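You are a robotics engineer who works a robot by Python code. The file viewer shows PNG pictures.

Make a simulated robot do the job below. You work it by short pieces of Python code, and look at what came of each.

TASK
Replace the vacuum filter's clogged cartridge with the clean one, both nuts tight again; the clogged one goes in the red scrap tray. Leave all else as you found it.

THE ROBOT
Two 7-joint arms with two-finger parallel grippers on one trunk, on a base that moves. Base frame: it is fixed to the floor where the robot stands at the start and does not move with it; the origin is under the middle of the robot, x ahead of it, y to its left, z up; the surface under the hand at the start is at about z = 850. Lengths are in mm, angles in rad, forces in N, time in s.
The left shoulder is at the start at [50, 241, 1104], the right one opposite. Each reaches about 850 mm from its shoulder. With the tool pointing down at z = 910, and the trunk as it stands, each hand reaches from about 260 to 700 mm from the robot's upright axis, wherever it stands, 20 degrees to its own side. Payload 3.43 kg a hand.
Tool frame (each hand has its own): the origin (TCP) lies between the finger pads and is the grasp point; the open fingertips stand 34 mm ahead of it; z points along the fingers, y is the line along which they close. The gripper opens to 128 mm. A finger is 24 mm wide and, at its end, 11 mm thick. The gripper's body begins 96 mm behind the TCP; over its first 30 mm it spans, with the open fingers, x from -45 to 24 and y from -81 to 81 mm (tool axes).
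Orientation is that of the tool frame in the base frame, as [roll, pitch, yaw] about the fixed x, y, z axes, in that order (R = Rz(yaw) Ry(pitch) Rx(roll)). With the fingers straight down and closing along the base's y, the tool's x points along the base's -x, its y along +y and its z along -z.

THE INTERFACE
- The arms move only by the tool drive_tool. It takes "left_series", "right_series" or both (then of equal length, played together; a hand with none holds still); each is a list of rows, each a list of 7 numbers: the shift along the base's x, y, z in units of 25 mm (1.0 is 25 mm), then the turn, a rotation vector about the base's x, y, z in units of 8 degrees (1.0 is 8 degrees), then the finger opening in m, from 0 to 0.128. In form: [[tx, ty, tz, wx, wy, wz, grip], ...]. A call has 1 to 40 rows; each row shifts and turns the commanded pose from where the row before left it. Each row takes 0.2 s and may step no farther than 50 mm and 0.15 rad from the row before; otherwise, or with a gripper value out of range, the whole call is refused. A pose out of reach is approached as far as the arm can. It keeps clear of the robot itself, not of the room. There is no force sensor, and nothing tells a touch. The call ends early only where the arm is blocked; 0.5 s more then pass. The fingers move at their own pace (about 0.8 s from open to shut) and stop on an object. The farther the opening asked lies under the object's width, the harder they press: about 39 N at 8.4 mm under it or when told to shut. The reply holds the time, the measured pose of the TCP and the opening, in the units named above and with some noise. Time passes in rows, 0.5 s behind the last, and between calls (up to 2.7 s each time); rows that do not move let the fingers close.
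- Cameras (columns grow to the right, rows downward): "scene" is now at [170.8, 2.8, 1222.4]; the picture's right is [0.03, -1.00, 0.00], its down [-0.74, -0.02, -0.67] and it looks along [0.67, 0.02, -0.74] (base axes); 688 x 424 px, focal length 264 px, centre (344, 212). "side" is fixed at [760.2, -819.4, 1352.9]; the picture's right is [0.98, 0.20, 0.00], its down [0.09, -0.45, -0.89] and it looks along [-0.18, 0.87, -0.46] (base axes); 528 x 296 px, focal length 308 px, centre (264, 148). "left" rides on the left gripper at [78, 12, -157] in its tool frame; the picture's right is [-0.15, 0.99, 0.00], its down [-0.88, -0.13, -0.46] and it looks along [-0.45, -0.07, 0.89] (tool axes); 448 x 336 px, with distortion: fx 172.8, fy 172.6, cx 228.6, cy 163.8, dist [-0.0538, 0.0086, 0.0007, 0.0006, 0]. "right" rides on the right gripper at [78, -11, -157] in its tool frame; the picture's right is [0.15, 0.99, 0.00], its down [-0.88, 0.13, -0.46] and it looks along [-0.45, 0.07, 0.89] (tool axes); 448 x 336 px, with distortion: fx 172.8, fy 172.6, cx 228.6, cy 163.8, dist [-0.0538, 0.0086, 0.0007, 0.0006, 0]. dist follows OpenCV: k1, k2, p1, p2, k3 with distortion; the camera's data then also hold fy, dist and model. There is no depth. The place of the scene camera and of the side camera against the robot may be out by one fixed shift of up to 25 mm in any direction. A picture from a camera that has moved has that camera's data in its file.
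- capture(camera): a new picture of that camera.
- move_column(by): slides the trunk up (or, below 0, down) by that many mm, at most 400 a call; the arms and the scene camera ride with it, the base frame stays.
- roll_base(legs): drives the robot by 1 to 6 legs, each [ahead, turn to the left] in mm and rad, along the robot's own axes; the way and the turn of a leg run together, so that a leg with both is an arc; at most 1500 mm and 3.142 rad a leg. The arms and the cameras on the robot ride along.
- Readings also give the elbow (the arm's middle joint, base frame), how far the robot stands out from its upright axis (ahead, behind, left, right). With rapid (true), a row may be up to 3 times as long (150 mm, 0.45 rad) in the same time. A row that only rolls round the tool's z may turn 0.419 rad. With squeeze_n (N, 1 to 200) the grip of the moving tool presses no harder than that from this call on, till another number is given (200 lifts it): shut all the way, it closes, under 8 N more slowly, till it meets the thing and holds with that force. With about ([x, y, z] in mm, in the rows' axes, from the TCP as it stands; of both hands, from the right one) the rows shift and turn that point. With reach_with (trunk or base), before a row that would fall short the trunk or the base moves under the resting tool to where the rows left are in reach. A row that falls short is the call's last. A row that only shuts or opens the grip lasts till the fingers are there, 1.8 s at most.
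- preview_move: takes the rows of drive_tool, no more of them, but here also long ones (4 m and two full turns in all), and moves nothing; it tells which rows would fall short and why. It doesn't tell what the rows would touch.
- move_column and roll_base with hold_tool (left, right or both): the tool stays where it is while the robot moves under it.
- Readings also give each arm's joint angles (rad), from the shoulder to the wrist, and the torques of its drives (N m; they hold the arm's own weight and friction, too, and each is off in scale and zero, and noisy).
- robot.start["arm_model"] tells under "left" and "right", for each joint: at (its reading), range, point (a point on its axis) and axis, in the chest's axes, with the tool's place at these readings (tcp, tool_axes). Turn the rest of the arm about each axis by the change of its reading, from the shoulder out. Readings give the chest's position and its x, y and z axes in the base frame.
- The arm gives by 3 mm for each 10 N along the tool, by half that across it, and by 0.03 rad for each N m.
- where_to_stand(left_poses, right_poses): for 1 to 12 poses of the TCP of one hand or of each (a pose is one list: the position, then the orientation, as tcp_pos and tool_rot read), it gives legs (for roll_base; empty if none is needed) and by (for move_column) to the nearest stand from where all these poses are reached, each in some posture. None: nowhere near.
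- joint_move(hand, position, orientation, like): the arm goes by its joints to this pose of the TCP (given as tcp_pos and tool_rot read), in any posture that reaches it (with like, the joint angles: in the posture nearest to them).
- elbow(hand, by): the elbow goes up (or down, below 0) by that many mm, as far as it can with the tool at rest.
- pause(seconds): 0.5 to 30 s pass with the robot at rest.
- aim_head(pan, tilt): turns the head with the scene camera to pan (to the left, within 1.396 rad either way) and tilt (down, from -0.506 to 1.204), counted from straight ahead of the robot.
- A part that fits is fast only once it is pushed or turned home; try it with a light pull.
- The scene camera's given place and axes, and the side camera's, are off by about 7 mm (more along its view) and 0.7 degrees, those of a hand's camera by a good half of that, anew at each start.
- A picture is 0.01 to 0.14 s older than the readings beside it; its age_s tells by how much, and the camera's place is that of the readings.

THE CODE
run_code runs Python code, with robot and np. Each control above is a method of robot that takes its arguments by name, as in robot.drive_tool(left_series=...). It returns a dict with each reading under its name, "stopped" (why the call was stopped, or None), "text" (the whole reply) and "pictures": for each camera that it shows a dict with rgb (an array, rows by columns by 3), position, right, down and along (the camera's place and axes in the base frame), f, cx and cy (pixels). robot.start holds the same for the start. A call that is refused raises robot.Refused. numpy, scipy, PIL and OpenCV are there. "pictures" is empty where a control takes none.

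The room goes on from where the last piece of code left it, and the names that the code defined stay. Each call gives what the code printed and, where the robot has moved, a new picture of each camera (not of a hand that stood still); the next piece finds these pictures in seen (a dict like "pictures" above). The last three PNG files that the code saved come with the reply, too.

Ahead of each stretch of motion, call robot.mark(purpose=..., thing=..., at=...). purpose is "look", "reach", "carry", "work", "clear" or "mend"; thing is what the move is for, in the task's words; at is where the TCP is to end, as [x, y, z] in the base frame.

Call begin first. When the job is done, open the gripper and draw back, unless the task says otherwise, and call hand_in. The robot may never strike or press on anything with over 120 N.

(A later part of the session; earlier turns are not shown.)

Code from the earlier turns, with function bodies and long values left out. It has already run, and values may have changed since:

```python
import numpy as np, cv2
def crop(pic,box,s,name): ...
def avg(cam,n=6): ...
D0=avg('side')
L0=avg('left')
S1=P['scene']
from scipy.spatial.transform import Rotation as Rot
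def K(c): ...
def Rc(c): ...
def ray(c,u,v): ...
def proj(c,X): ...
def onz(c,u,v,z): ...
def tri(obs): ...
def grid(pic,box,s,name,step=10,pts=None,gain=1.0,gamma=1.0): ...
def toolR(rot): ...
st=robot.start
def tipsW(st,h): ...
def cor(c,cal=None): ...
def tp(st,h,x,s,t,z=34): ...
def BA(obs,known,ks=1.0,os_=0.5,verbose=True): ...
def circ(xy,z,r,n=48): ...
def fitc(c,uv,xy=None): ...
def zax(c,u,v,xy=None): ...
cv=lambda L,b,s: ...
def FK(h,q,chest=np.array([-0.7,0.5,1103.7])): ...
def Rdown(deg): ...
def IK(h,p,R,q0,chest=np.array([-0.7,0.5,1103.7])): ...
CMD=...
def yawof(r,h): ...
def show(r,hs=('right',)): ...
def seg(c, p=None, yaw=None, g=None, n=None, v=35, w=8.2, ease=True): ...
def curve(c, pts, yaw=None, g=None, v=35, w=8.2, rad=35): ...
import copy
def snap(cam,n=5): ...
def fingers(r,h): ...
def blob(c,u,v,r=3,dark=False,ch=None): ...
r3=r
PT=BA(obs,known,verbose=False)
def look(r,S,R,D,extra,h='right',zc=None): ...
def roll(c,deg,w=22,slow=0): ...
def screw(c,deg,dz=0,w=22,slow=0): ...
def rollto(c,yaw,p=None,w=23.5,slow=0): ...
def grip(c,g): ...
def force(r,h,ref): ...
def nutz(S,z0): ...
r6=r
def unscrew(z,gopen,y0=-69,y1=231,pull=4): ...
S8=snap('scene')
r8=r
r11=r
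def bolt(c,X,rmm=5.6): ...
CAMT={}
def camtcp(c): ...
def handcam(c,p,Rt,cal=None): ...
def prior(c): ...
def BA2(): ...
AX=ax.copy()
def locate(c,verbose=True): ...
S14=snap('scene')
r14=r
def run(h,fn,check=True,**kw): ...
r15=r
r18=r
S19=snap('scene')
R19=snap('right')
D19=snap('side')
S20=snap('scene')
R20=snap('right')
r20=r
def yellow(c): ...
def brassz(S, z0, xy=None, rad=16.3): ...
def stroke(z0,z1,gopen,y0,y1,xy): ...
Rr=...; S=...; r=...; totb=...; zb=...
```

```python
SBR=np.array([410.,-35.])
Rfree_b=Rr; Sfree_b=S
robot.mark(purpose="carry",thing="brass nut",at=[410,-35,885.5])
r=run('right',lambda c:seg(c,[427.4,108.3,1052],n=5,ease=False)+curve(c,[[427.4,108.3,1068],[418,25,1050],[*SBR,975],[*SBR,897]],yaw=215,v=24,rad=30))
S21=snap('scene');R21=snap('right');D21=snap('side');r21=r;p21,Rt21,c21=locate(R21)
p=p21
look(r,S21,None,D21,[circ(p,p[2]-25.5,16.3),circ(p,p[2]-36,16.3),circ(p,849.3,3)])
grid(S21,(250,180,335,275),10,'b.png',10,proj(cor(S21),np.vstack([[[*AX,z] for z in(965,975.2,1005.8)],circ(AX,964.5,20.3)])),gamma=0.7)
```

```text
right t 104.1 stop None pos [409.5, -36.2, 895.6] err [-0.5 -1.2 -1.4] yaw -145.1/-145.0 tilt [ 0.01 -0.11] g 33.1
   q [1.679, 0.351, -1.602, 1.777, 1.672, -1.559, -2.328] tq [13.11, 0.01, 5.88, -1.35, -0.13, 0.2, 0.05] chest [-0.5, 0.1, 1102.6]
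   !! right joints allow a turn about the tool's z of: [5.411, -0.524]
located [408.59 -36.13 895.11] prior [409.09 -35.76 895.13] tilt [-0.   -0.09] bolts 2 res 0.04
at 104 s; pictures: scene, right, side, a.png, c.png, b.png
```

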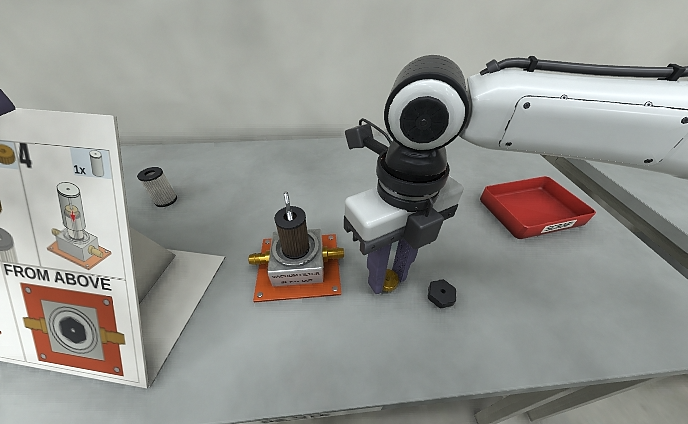

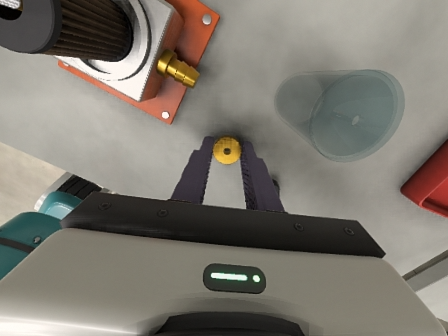

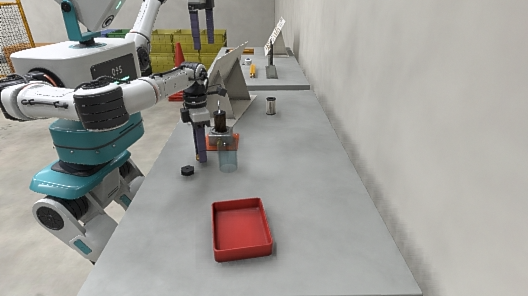

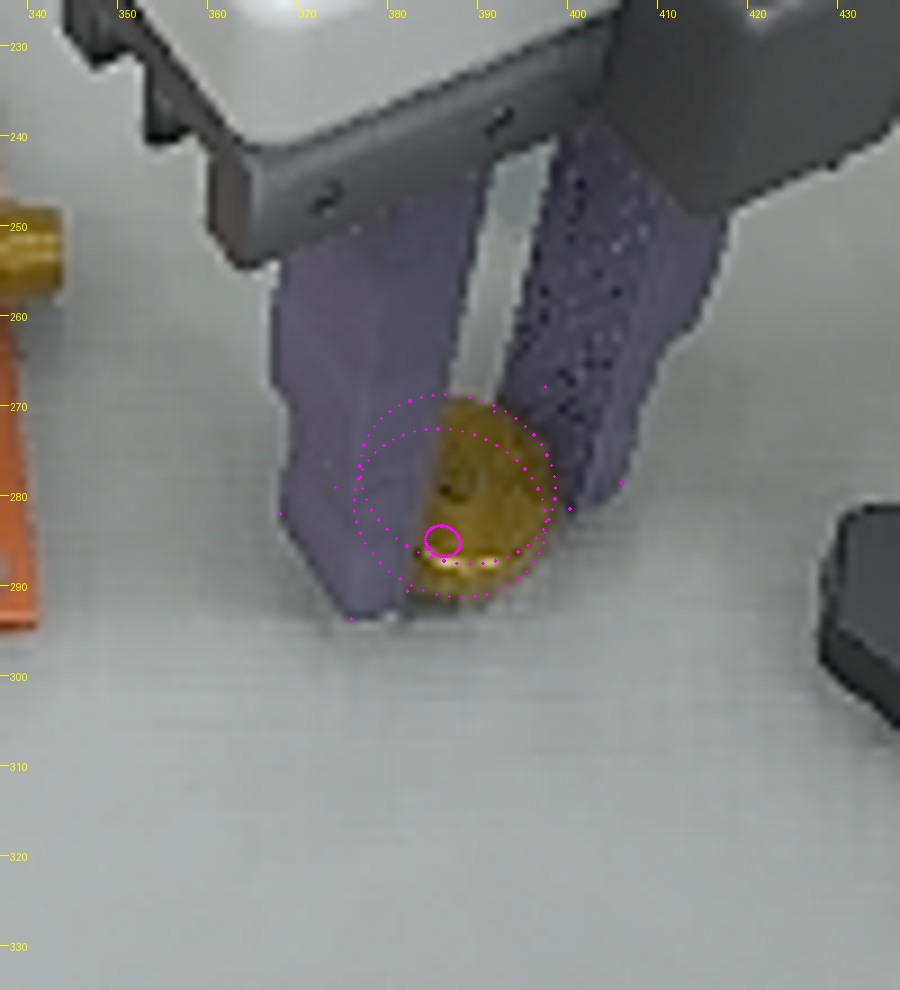

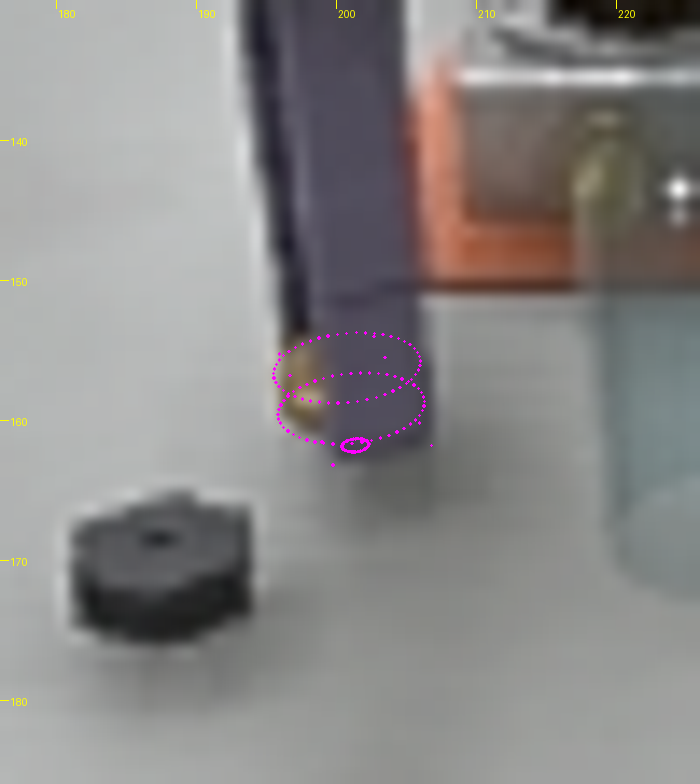

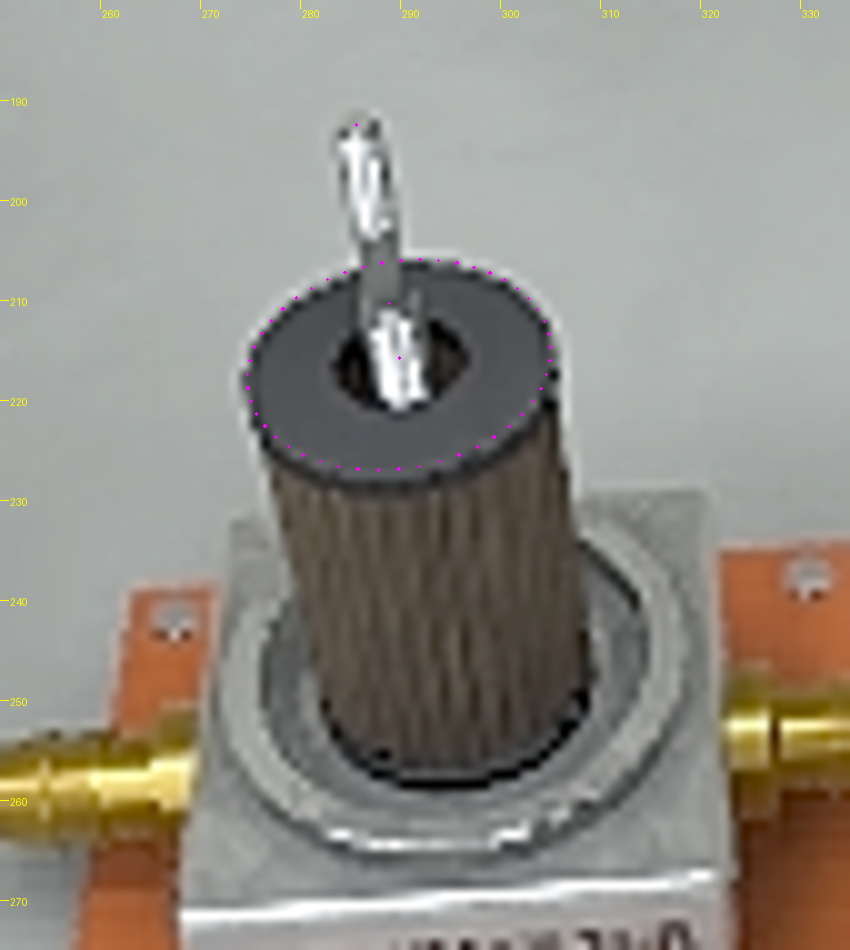

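```python
r=run('right',lambda c:seg(c,[*SBR,885.5],n=3)); print(force(r,'right',r21))
R22=snap('right');p22,Rt22,c22=locate(R22)
robot.mark(purpose="clear",thing="brass nut",at=[410,-35,910])
r=run('right',lambda c:grip(c,0.052)+seg(c,[*SBR,908],n=2,ease=False))
robot.mark(purpose="reach",thing="clogged cartridge",at=[426.8,107.5,974])
r=run('right',lambda c:curve(c,[[*SBR,990],[418,35,1062],[428,108.3,1062],[428,108.3,975.5]],yaw=195,g=0.064,v=25,rad=35))
S23=snap('scene');R23=snap('right');r23=r;p23,Rt23,c23=locate(R23)
look(r,S23,R23,None,[circ(AX,964.5,20.3),[[*AX,1005.8]]],zc=[*AX,960])
for s_,d_ in zip([(459,153.5),(516.5,139.8),(563,172),(497,191.5)],[(261,197.5),(272.5,244),(214,251),(211,203)]): print(tri([(cor(S1),*s_),(cor(D0),*d_)]))
def swivel(r,h):
    q=r[h+'_joint angles'];p,R_,J=FK(h,q,np.array(r['chest position'])); s=J[1][0];w=J[5][0];e=np.array(r[h+'_elbow']); a=(w-s)/np.linalg.norm(w-s); d=e-s-a*((e-s)@a); up=np.array([0,0,1.])-a*a[2]
    return np.degrees(np.arccos(d@up/np.linalg.norm(d)/np.linalg.norm(up)))
for x in (st,r3,r6,r8,r11,r14,r15,r18,r20,r21,r23): print(x['right_tcp_pos'],x['right_elbow'],round(swivel(x,'right')))
print('left',swivel(r,'left'))
```

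```text
right t 104.8 stop None pos [409.9, -35.7, 884.4] err [-0.1 -0.7 -1.1] yaw -145.0/-145.0 tilt [-0.09 -0.17] g 33.1
   q [1.662, 0.351, -1.613, 1.778, 1.653, -1.545, -2.328] tq [11.05, 0.2, 4.8, -0.76, -0.38, 0.53, 0.01] chest [-0.7, 0.0, 1102.6]
   !! right joints allow a turn about the tool's z of: [5.411, -0.524]
[-0.16  0.36 -4.78]
located [408.93 -36.11 884.8 ] prior [409.06 -35.49 884.16] tilt [-0.11 -0.18] bolts 2 res 0.12
right t 106.2 stop None pos [410.5, -36.9, 907.1] err [ 0.5 -1.9 -0.9] yaw -145.0/-145.0 tilt [ 0.1  -0.04] g 52.0
   q [1.702, 0.354, -1.597, 1.773, 1.695, -1.566, -2.335] tq [12.24, -0.26, 5.43, -1.67, -0.15, 0.21, -0.02] chest [0.2, 0.7, 1103.5]
   !! right joints allow a turn about the tool's z of: [5.411, -0.524]
right t 109.3 stop None pos [429.1, 109.2, 974.5] err [ 1.1  0.9 -1. ] yaw -164.7/-165.0 tilt [-0.21 -0.09] g 64.2
   q [1.833, -0.143, -1.552, 1.189, 1.82, -1.653, -2.065] tq [12.46, 2.28, 4.55, -1.79, -0.31, 0.37, 0.05] chest [0.6, 0.5, 1103.9]
   !! right joints allow a turn about the tool's z of: [5.061, -0.873]
located [428.23 108.36 973.96] prior [428.48 109.   973.76] tilt [-0.2  -0.14] bolts 2 res 0.11
(array([ 643.37, -229.73,  884.84]), [array([-0.59, -0.91]), array([-0.67,  0.64])])
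(array([ 699.57, -372.42,  883.62]), [array([-0.1, -0.1]), array([-0.1 ,  0.11])])
(array([ 590.22, -416.46,  884.83]), [array([-0.65, -0.5 ]), array([-0.65,  0.36])])
(array([ 530.75, -270.72,  882.66]), [array([-0.11, -0.09]), array([-0.07,  0.06])])
[372.0, 31.5, 1235.6] [258.6, -209.0, 1331.4] 64
[425.5, 108.0, 1066.1] [300.3, -166.2, 1267.4] 60
[426.3, 106.0, 1035.6] [340.1, -167.3, 1191.5] 89
[397.7, -117.0, 903.8] [308.0, -404.3, 1155.8] 82
[424.2, 106.9, 995.5] [329.8, -180.3, 1223.7] 69
[427.5, 109.2, 1121.8] [296.5, -146.5, 1269.4] 68
[504.3, -58.0, 961.8] [332.6, -302.4, 1212.6] 69
[426.8, 108.9, 1020.3] [296.4, -159.9, 1278.2] 47
[427.2, 107.1, 1002.9] [341.5, -176.9, 1181.7] 86
[409.5, -36.2, 895.6] [349.4, -329.3, 1133.7] 86
[429.1, 109.2, 974.5] [344.5, -175.8, 1182.9] 81
left 64.34253256208883
at 109 s; pictures: scene, right, side, a.png, b.png
```

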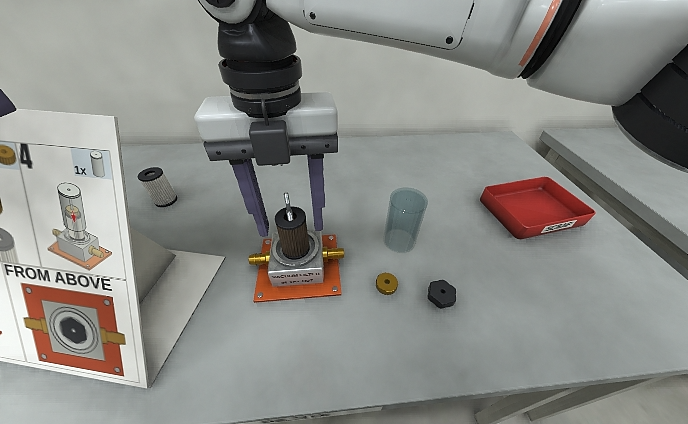

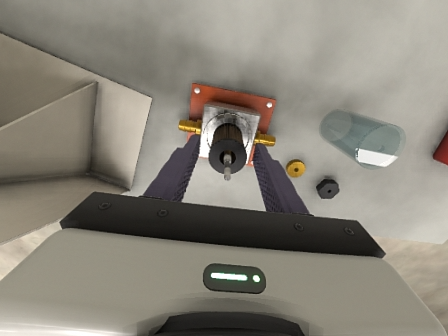

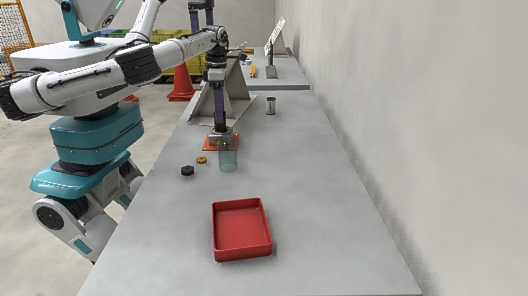

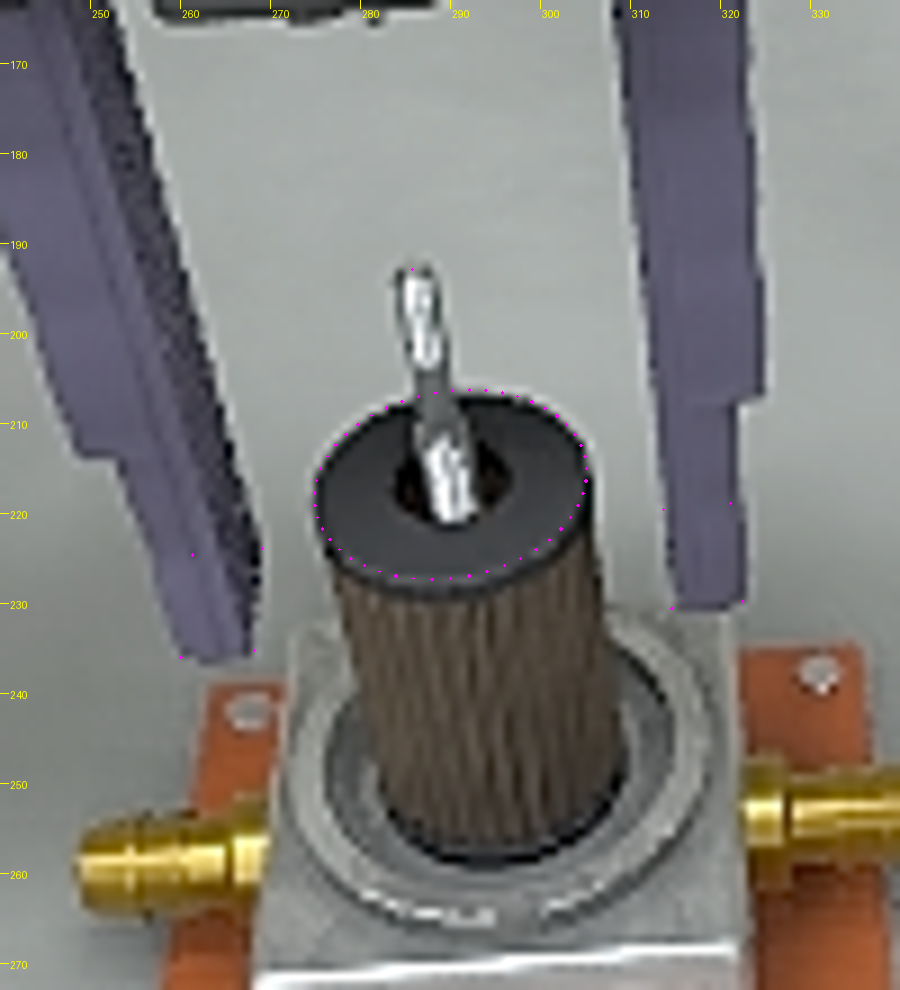

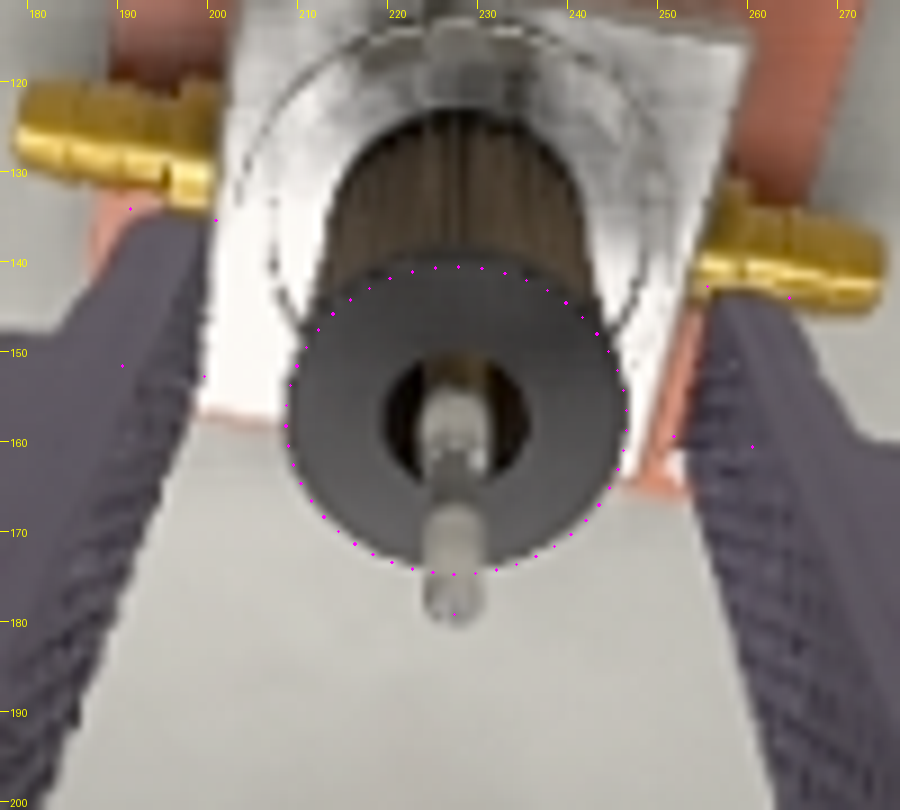

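```python
r=run('right',lambda c:seg(c,[427.0,107.6,975.5],n=1)+grip(c,0.0)); r24=r
robot.mark(purpose="carry",thing="clogged cartridge",at=[612,-320,931.5])
r=run('right',lambda c:seg(c,[427.0,107.6,1005],n=4,ease=False)); print(force(r,'right',r24))
S25=snap('scene');R25=snap('right');p25,Rt25,c25=locate(R25)
look(r,S25,None,None,[circ(AX,964.5+p25[2]-974,20.3),circ(AX,894.5+p25[2]-974,20.3),[[*AX,1005.8]]],zc=[*AX,950])
c=copy.deepcopy(CMD['right']); rows=seg(c,[427,107.6,1092],n=4,ease=False)+curve(c,[[427,107.6,1108],[470,0,1095],[600,-290,1010],[612,-320,985],[612,-320,942]],yaw=180,v=30,rad=30)
print(robot.preview_move(right_series=rows)['text'])
```

```text
right t 110.5 stop None pos [427.8, 107.4, 973.8] err [ 0.8 -0.2 -1.7] yaw -164.7/-165.0 tilt [-0.1  -0.06] g 40.8
   q [1.833, -0.136, -1.55, 1.203, 1.82, -1.651, -2.056] tq [12.74, 1.74, 4.79, -2.08, -0.23, 0.29, 0.02] chest [0.7, 0.4, 1103.9]
   !! right joints allow a turn about the tool's z of: [5.061, -0.873]
right t 111.8 stop None pos [427.7, 105.9, 1004.6] err [ 0.7 -1.7 -0.4] yaw -164.7/-165.0 tilt [-0.21 -0.09] g 40.8
   q [1.883, -0.143, -1.524, 1.164, 1.859, -1.695, -2.075] tq [13.15, 1.84, 4.84, -2.51, -0.2, 0.21, -0.02] chest [0.3, -0.1, 1104.1]
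   !! right joints allow a turn about the tool's z of: [4.712, -0.873]
[0.47 0.   0.79]
located [ 426.41  106.16 1004.45] prior [ 426.68  106.17 1004.38] tilt [-0.17 -0.06] bolts 3 res 0.22
every row is in reach
at 112 s; pictures: scene, right, side, a.png
```

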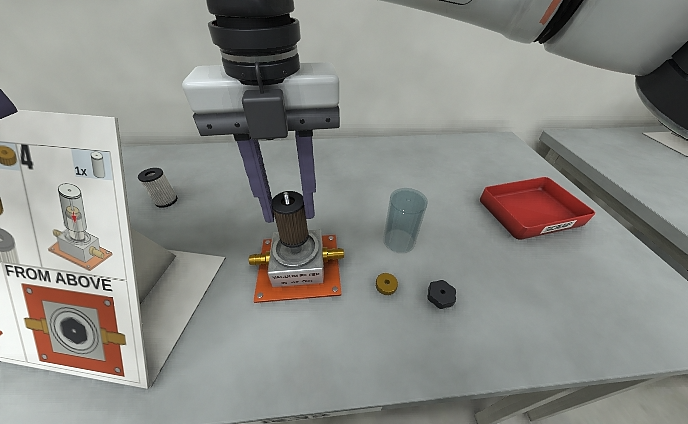

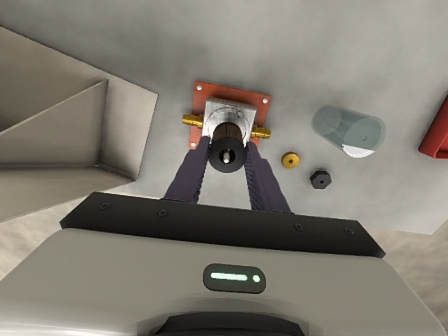

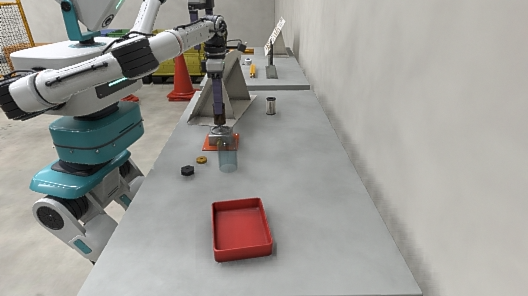

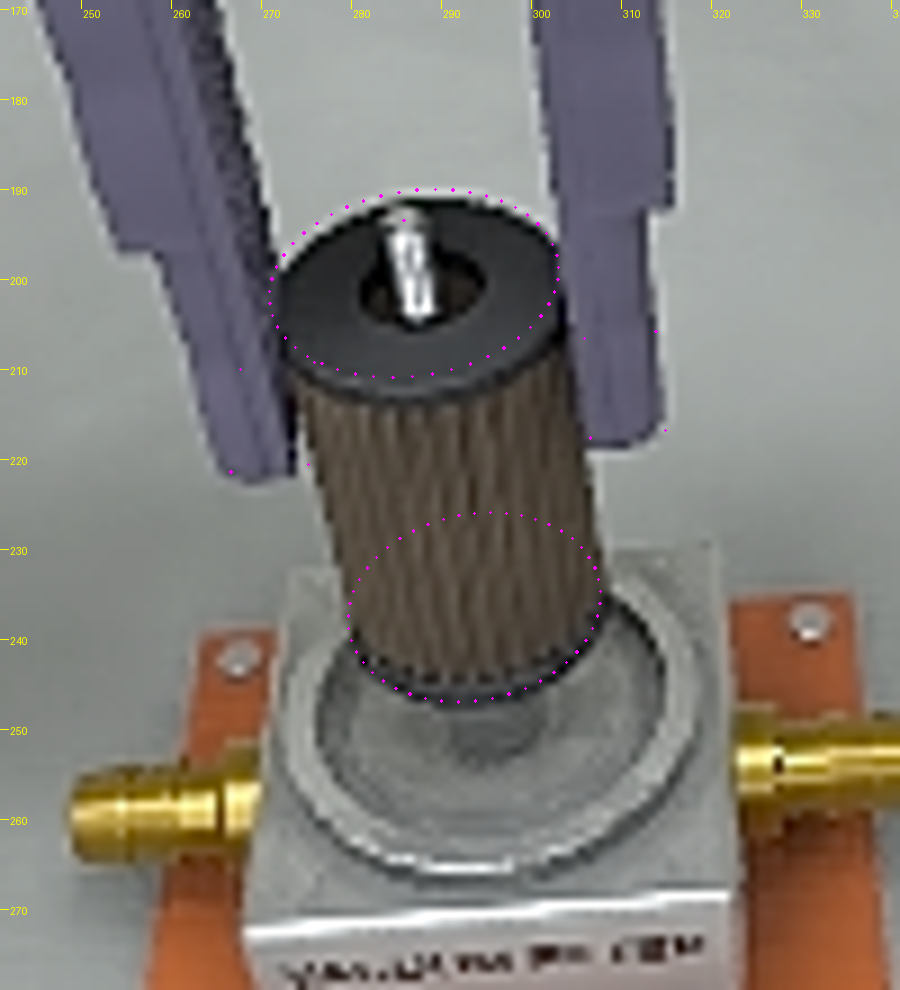

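```python
CMD['left'].update(p=np.array(r['left_tcp_pos']),yaw=0.1)
CL=PT['clean'][:2].copy()
def run2(fl,fr,**kw):
    cl=copy.deepcopy(CMD['left']);cr=copy.deepcopy(CMD['right']); a=fl(cl);b=fr(cr); n=max(len(a),len(b))
    a=a+[[0,0,0,0,0,0,float(cl['g'])]]*(n-len(a)); b=b+[[0,0,0,0,0,0,float(cr['g'])]]*(n-len(b))
    t=robot.preview_move(left_series=a,right_series=b)['text']
    if 'every row is in reach' not in t: raise RuntimeError(t)
    r=robot.drive_tool(left_series=a,right_series=b,**kw); CMD['left']=cl;CMD['right']=cr; show(r,('left','right'))
    for l in r['text'].split('\n'):
        if 'reach' in l or 'block' in l or 'short' in l or 'elbow' in l: print('   !!',l)
    return r
robot.mark(purpose="carry",thing="clogged cartridge",at=[612,-320,931.5])
r=run2(lambda c:curve(c,[[465,380,1182],[*CL,1085],[*CL,1045]],yaw=60,g=0.066,v=16,rad=40),
       lambda c:seg(c,[427,107.6,1092],n=4,ease=False)+curve(c,[[427,107.6,1108],[470,0,1095],[600,-290,1010],[612,-320,985],[612,-320,944]],yaw=180,v=30,rad=30))
S26=snap('scene');R26=snap('right');L26=snap('left');D26=snap('side');r26=r;p26,Rt26,c26=locate(R26)
p=p26
look(r,S26,None,D26,[circ(p,p[2]-10,20.3),circ(p,p[2]-80,20.3),circ(p,852,3)])
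grid(S21,(260,180,330,275),10,None); grid(S26,(255,180,335,280),10,'b.png',10,proj(cor(S26),[[*AX,z] for z in(894.5,905,975.2,1005.8)]),gamma=0.9)
print(swivel(r,'left'))
```

```text
left t 116.6 stop None pos [546.1, 420.9, 1042.6] err [-1.89  0.86 -2.4 ] yaw 60.1/60.0 tilt [-0.    0.07] g 66.2
   q [-0.827, 2.48, 0.644, 0.986, 2.253, -1.583, 1.103] tq [13.25, 5.57, 4.26, -3.08, 0.01, -0.06, 0.06] chest [0.3, -0.1, 1104.0]
right t 116.6 stop None pos [614.2, -320.5, 944.4] err [ 2.2 -0.5  0.4] yaw -179.9/-180.0 tilt [-0.    0.03] g 40.8
   q [1.759, 0.546, -1.703, 0.836, 1.712, -1.655, -2.859] tq [15.4, -0.64, 3.69, -1.26, -0.33, 0.22, 0.07] chest [0.3, -0.1, 1104.0]
   !! left_elbow: [250.6, 420.7, 1264.3]
   !! right_elbow: [321.1, -383.5, 1153.1]
located [ 612.72 -320.63  944.35] prior [ 612.72 -320.63  944.35] tilt [ 0.   -0.01] bolts 0 res None
53.86136173188693
at 117 s; pictures: scene, right, left, side, a.png, c.png, b.png
```

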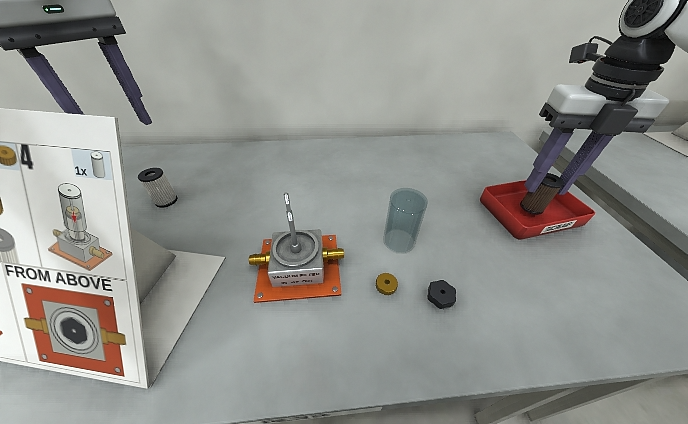

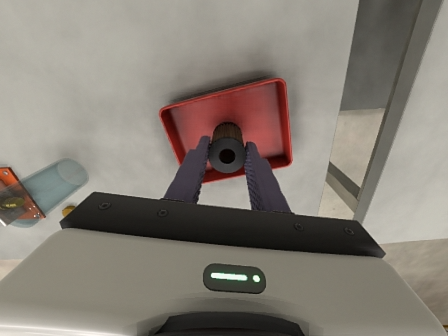

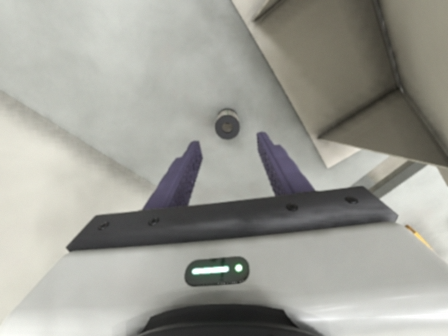

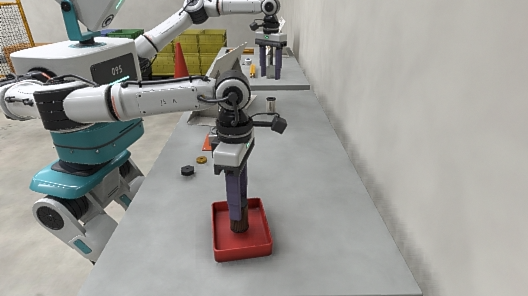

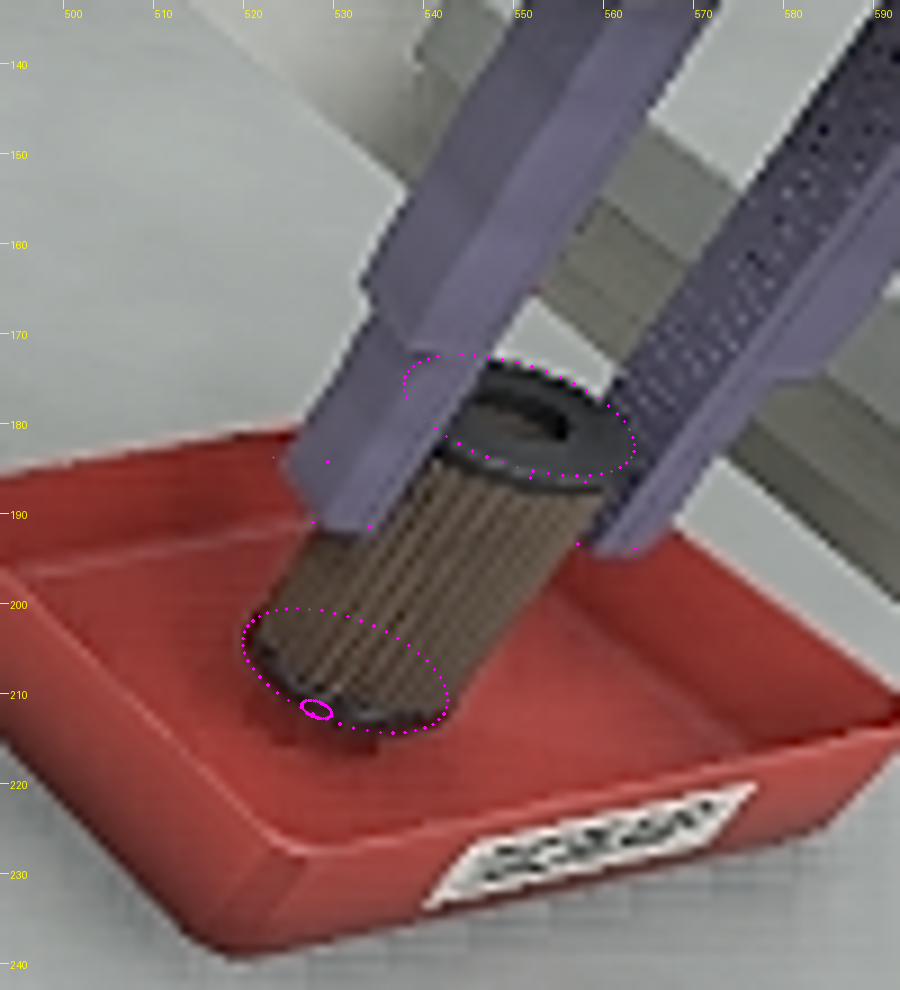

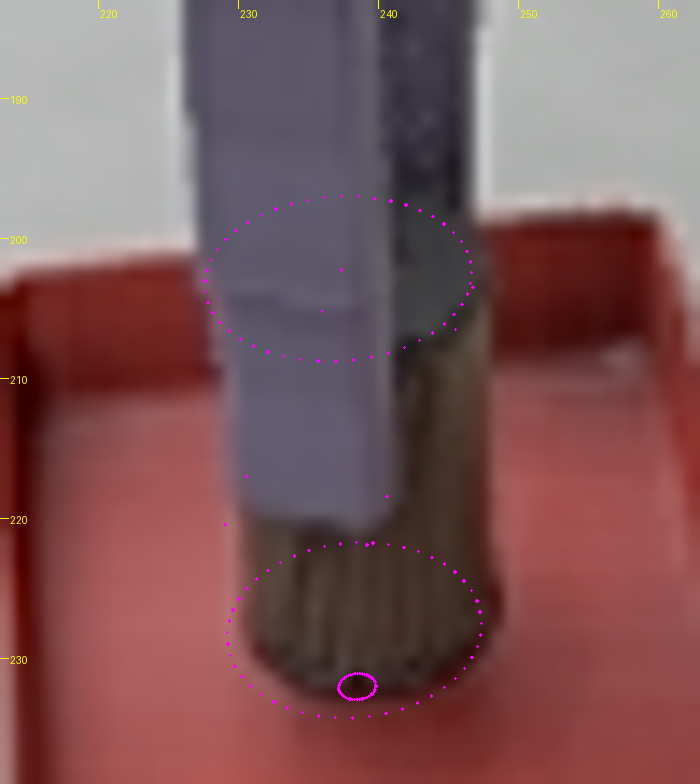

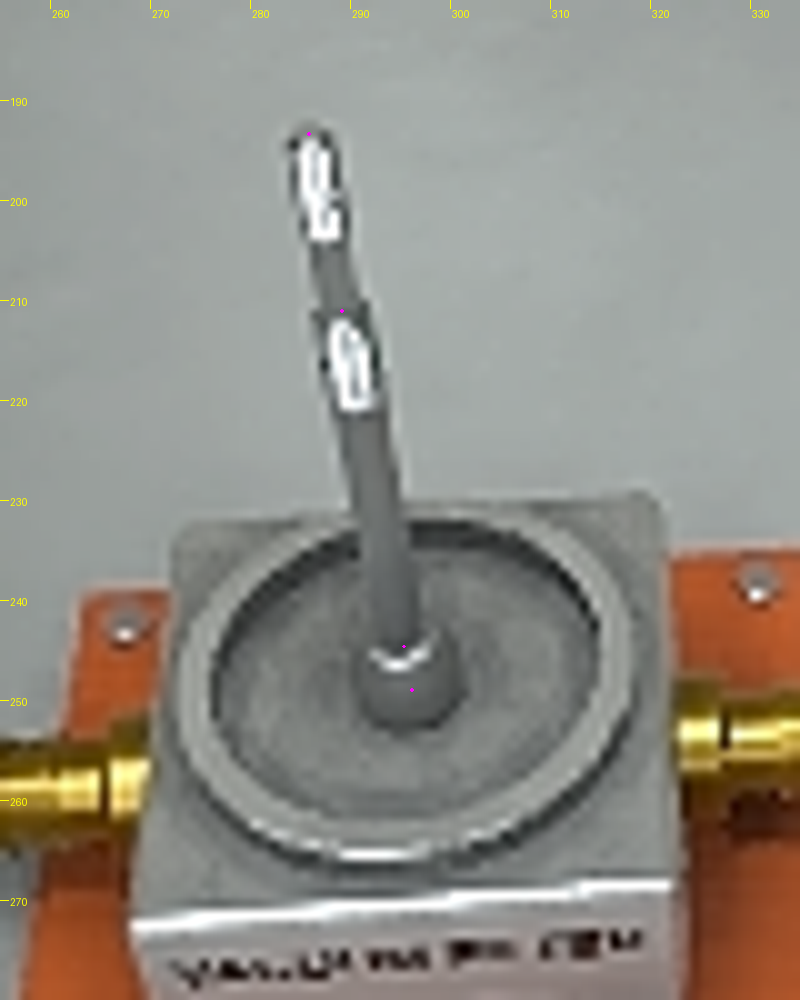

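```python
Ps=[];Rs=[]
L0['st']=st
for c in (L0,L26):
    s=c['st'];Rt=toolR(s['left_tool_rot']); Ps.append(Rt.T@(c['position']-np.array(s['left_tcp_pos']))); Rs.append(Rc(c)@Rt)
print(Ps); CAMT['left']=(np.array([78.,11.7,-157]),Rot.from_matrix(Rs).mean().as_matrix())
pl,Rl=prior(L26); cl26=handcam(L26,pl,Rl); print(pl)
grid(L26,(180,95,280,175),10,'a.png',10,proj(cl26,np.vstack([circ(CL,919.4,20.3),[[*CL,919.4]],[pl+Rl@np.array([x,s*33.1,34]) for x in(-11,11) for s in(-1,1)]])))
q=np.array(r['left_joint angles'])
for z in (1000,960,929):
    q,e=IK('left',np.array([*CL,z]),Rdown(60),q); J=FK('left',q)[2]; el=J[3][0];w=J[5][0]; t=(389-el[0])/(w[0]-el[0]); print(z,q,el,'forearm axis over board top',(el+t*(w-el))[2])
grid(D26,(130,0,310,110),8,'b.png',10)
```

```text
[array([  78.26,   10.75, -156.24]), array([  78.68,   12.18, -157.07])]
[ 545.63  420.83 1042.65]
1000 [-0.87  2.45  0.64  1.07  2.23 -1.49  1.14] [ 247.74  431.11 1249.47] forearm axis over board top 1243.133130837148
960 [-0.92  2.42  0.63  1.12  2.21 -1.4   1.16] [ 250.49  437.63 1236.5 ] forearm axis over board top 1217.6441814082937
929 [-0.97  2.41  0.62  1.15  2.2  -1.33  1.17] [ 254.15  440.88 1225.63] forearm axis over board top 1197.8036548049718
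at 117 s; pictures: a.png, b.png
```

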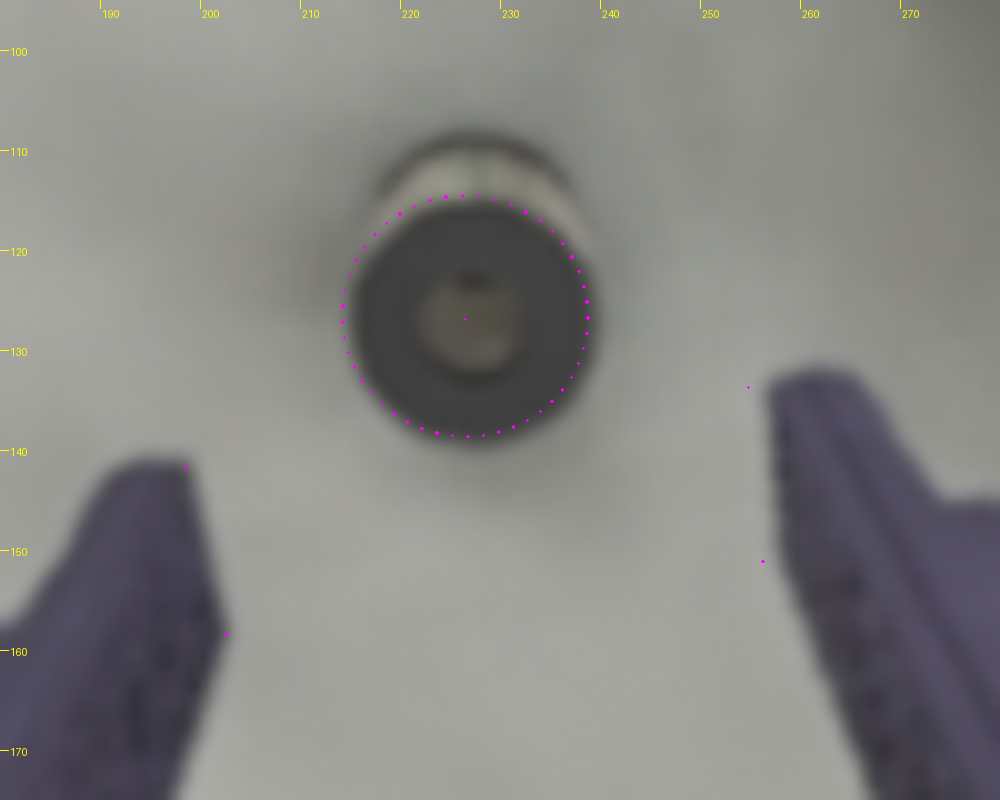

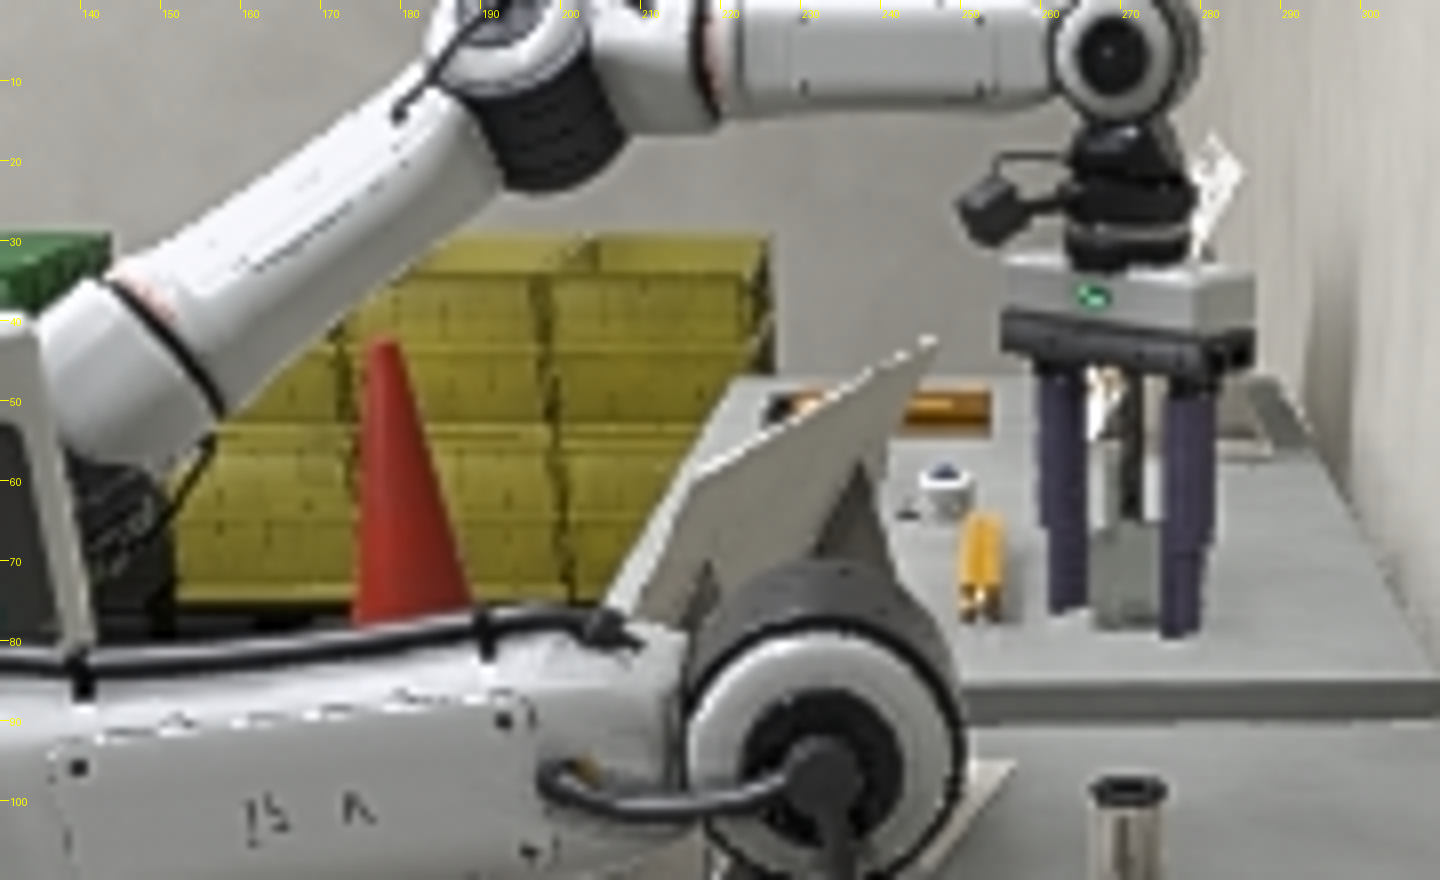

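```python
robot.mark(purpose="carry",thing="clogged cartridge",at=[612,-320,931])
r=run2(lambda c:seg(c,[*(CL+[1.5,-0.5]),975],n=4),lambda c:seg(c,[612,-320,930.3],n=4))
print(force(r,'right',r26))
S27=snap('scene');L27=snap('left');D27=snap('side');r27=r
pl,Rl=prior(L27); cl27=handcam(L27,pl,Rl); print(pl)
grid(L27,(180,95,280,175),10,'a.png',10,proj(cl27,np.vstack([circ(CL,919.4,20.3),[[*CL,919.4]],[pl+Rl@np.array([x,s*33.1,34]) for x in(-11,11) for s in(-1,1)]])))
grid(D27,(130,0,310,110),6,'b.png',10)
grid(S27,(100,110,220,225),8,'c.png',10,proj(cor(S27),np.vstack([circ(CL,919.4,20.3),fingers(r,'left')])))
```

```text
left t 117.8 stop None pos [548.4, 420.6, 975.8] err [-1.09  1.06  0.8 ] yaw 60.0/60.0 tilt [0.03 0.12] g 66.2
   q [-0.899, 2.429, 0.625, 1.105, 2.22, -1.428, 1.15] tq [13.33, 5.2, 5.0, -3.26, 0.03, -0.15, 0.11] chest [0.1, 0.0, 1104.1]
right t 117.8 stop None pos [613.1, -320.7, 933.4] err [ 1.1 -0.7  3.1] yaw -179.9/-180.0 tilt [ 0.   -0.09] g 40.8
   q [1.738, 0.552, -1.7, 0.84, 1.703, -1.637, -2.859] tq [13.61, -1.28, 2.91, -1.17, -0.22, 0.23, 0.05] chest [0.1, 0.0, 1104.1]
   !! left_elbow: [250.8, 436.3, 1241.3]
   !! right_elbow: [321.0, -383.0, 1147.1]
[ 0.4   0.79 -3.42]
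[547.68 419.96 975.09]
at 118 s; pictures: scene, right, left, side, a.png, b.png, c.png
```

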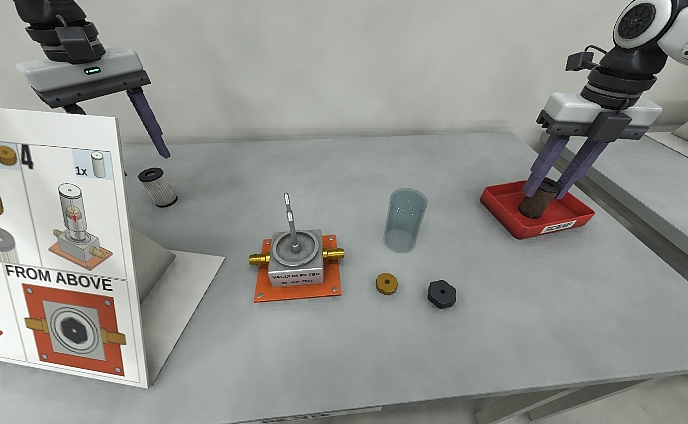

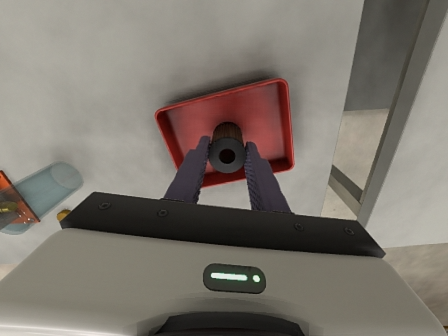

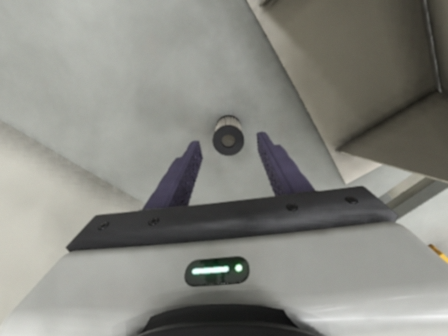

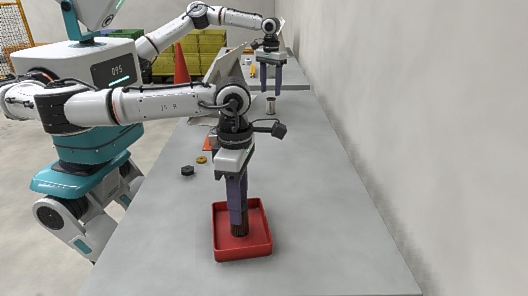

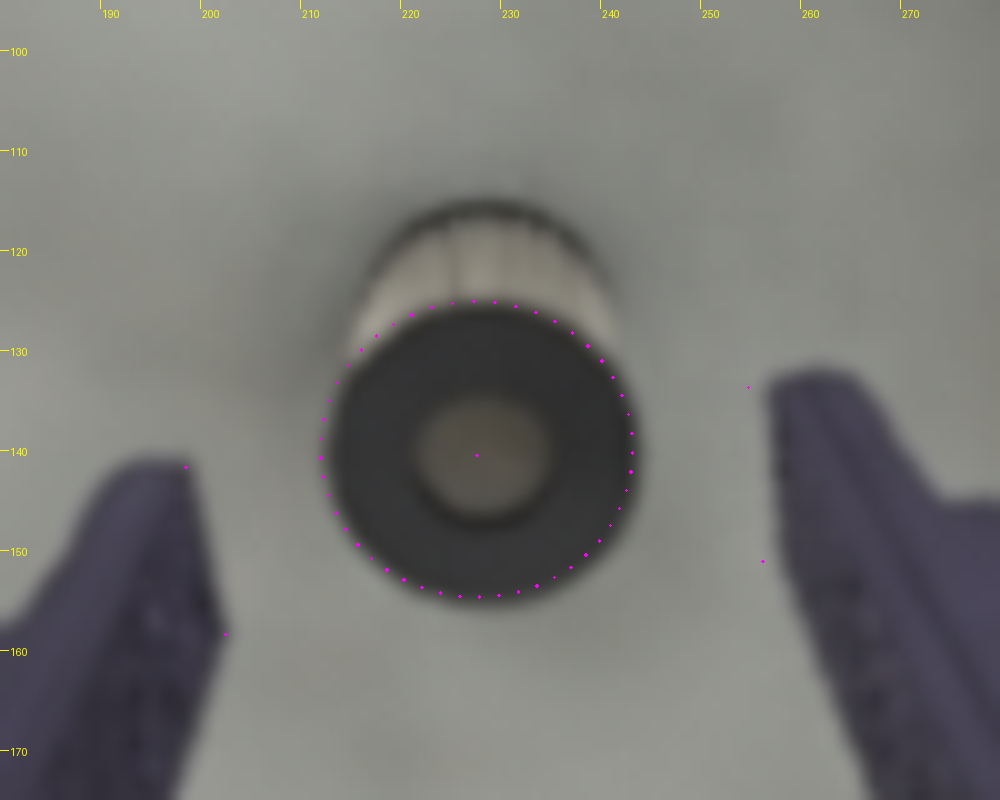

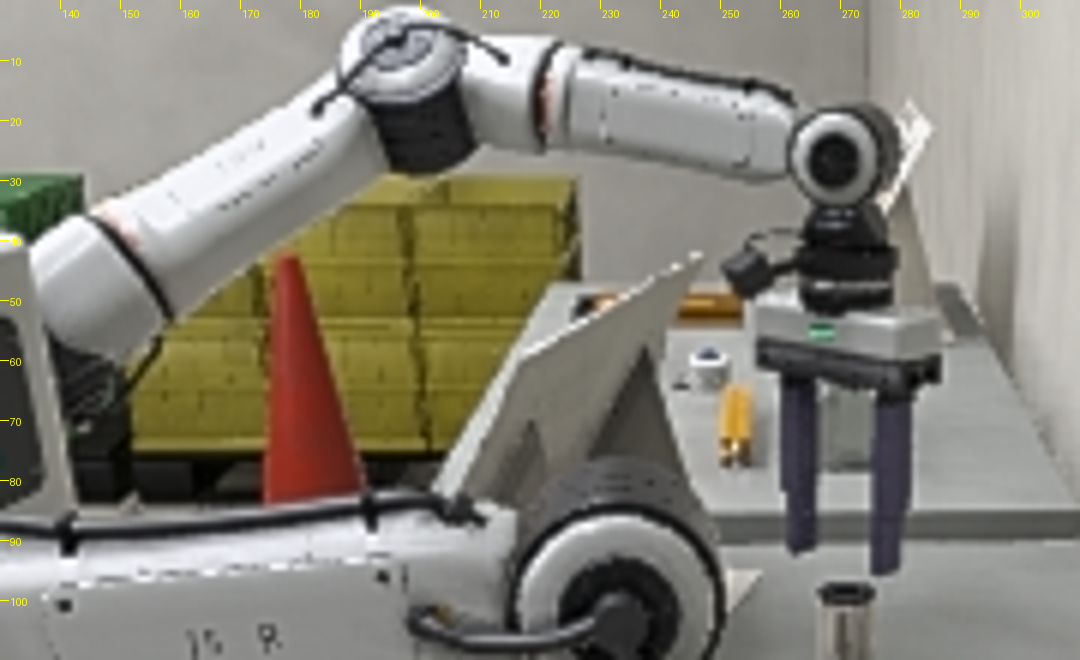

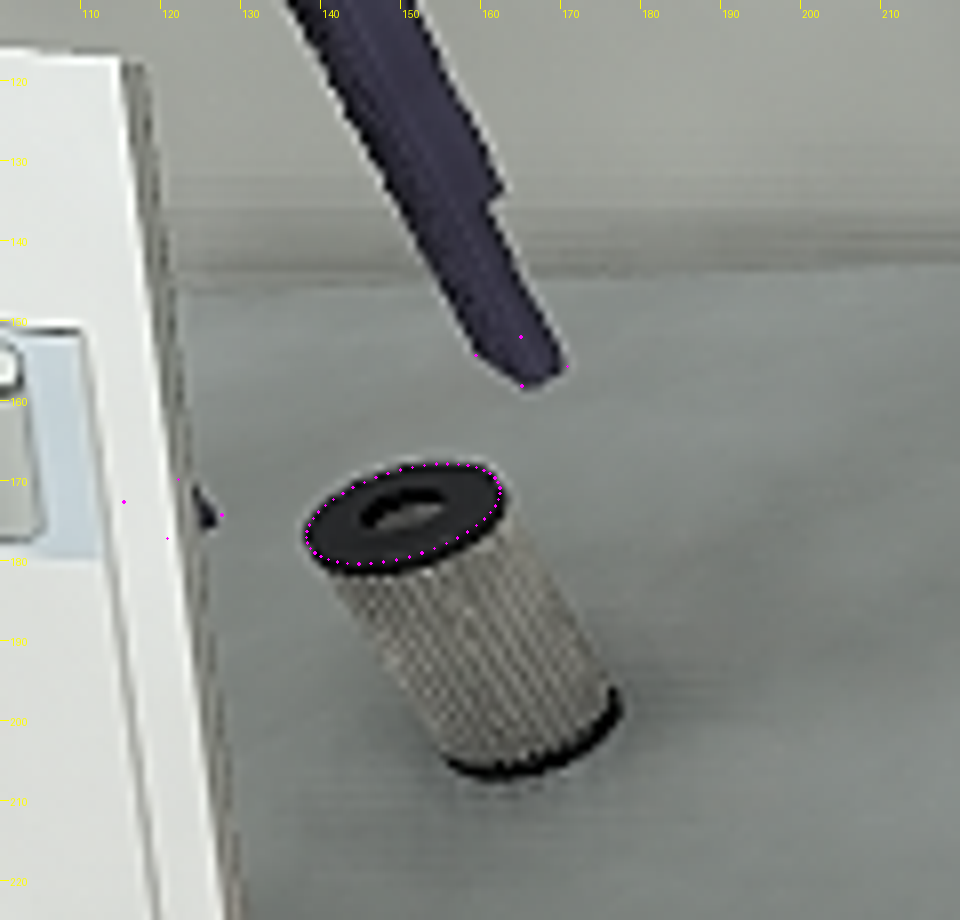

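```python
robot.mark(purpose="reach",thing="clean cartridge",at=[548,420,929])
r=run2(lambda c:seg(c,[*(CL+[1.5,-0.5]),929],n=6),lambda c:[[0,0,0,0,0,0,0.066]]*3+seg(c,[612,-320,965],n=2,g=0.066,ease=False)+seg(c,[595,-300,1005],n=2,ease=False))
r=run('left',lambda c:grip(c,0.0),squeeze_n=25)
S28=snap('scene');L28=snap('left');D28=snap('side');r28=r
pl28,Rl=prior(L28); cl28=handcam(L28,pl28,Rl); print(pl28)
grid(L28,(180,110,280,190),10,'a.png',10,proj(cl28,np.vstack([circ(pl28,919.4,20.3),[[*pl28[:2],919.4]],[pl28+Rl@np.array([x,s*20.4,34]) for x in(-11,11) for s in(-1,1)]])))
grid(D28,(130,0,310,130),6,'b.png',10)
grid(S28,(100,110,220,225),8,'c.png',10,proj(cor(S28),np.vstack([circ(CL,919.4,20.3),fingers(r,'left')])))
```

```text
left t 119.7 stop None pos [549.8, 419.5, 928.6] err [ 0.31 -0.04 -0.4 ] yaw 60.0/60.0 tilt [-0.07  0.17] g 66.2
   q [-0.965, 2.412, 0.614, 1.148, 2.201, -1.328, 1.168] tq [13.83, 4.15, 5.1, -2.98, 0.05, -0.06, 0.1] chest [-0.7, -0.1, 1102.3]
right t 119.7 stop None pos [594.8, -301.4, 1005.1] err [-0.2 -1.4  0.1] yaw -179.9/-180.0 tilt [ 0.06 -0.09] g 65.6
   q [1.869, 0.553, -1.682, 0.916, 1.742, -1.759, -2.779] tq [14.75, -1.95, 4.14, -1.74, -0.16, 0.2, -0.03] chest [-0.7, -0.1, 1102.3]
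   !! left_elbow: [256.2, 440.6, 1226.8]
   !! right_elbow: [314.6, -388.8, 1180.6]
left t 121.0 stop None pos [549.9, 419.4, 928.7] err [ 0.41 -0.14 -0.3 ] yaw 60.0/60.0 tilt [-0.07  0.17] g 40.0
   q [-0.965, 2.412, 0.614, 1.148, 2.201, -1.328, 1.168] tq [13.39, 4.21, 4.9, -2.91, 0.04, -0.06, 0.14] chest [-0.7, -0.1, 1102.4]
   !! left joints allow a turn about the tool's z of: [4.189, -1.92]
[549.5  418.73 928.65]
at 121 s; pictures: scene, right, left, side, a.png, b.png, c.png
```

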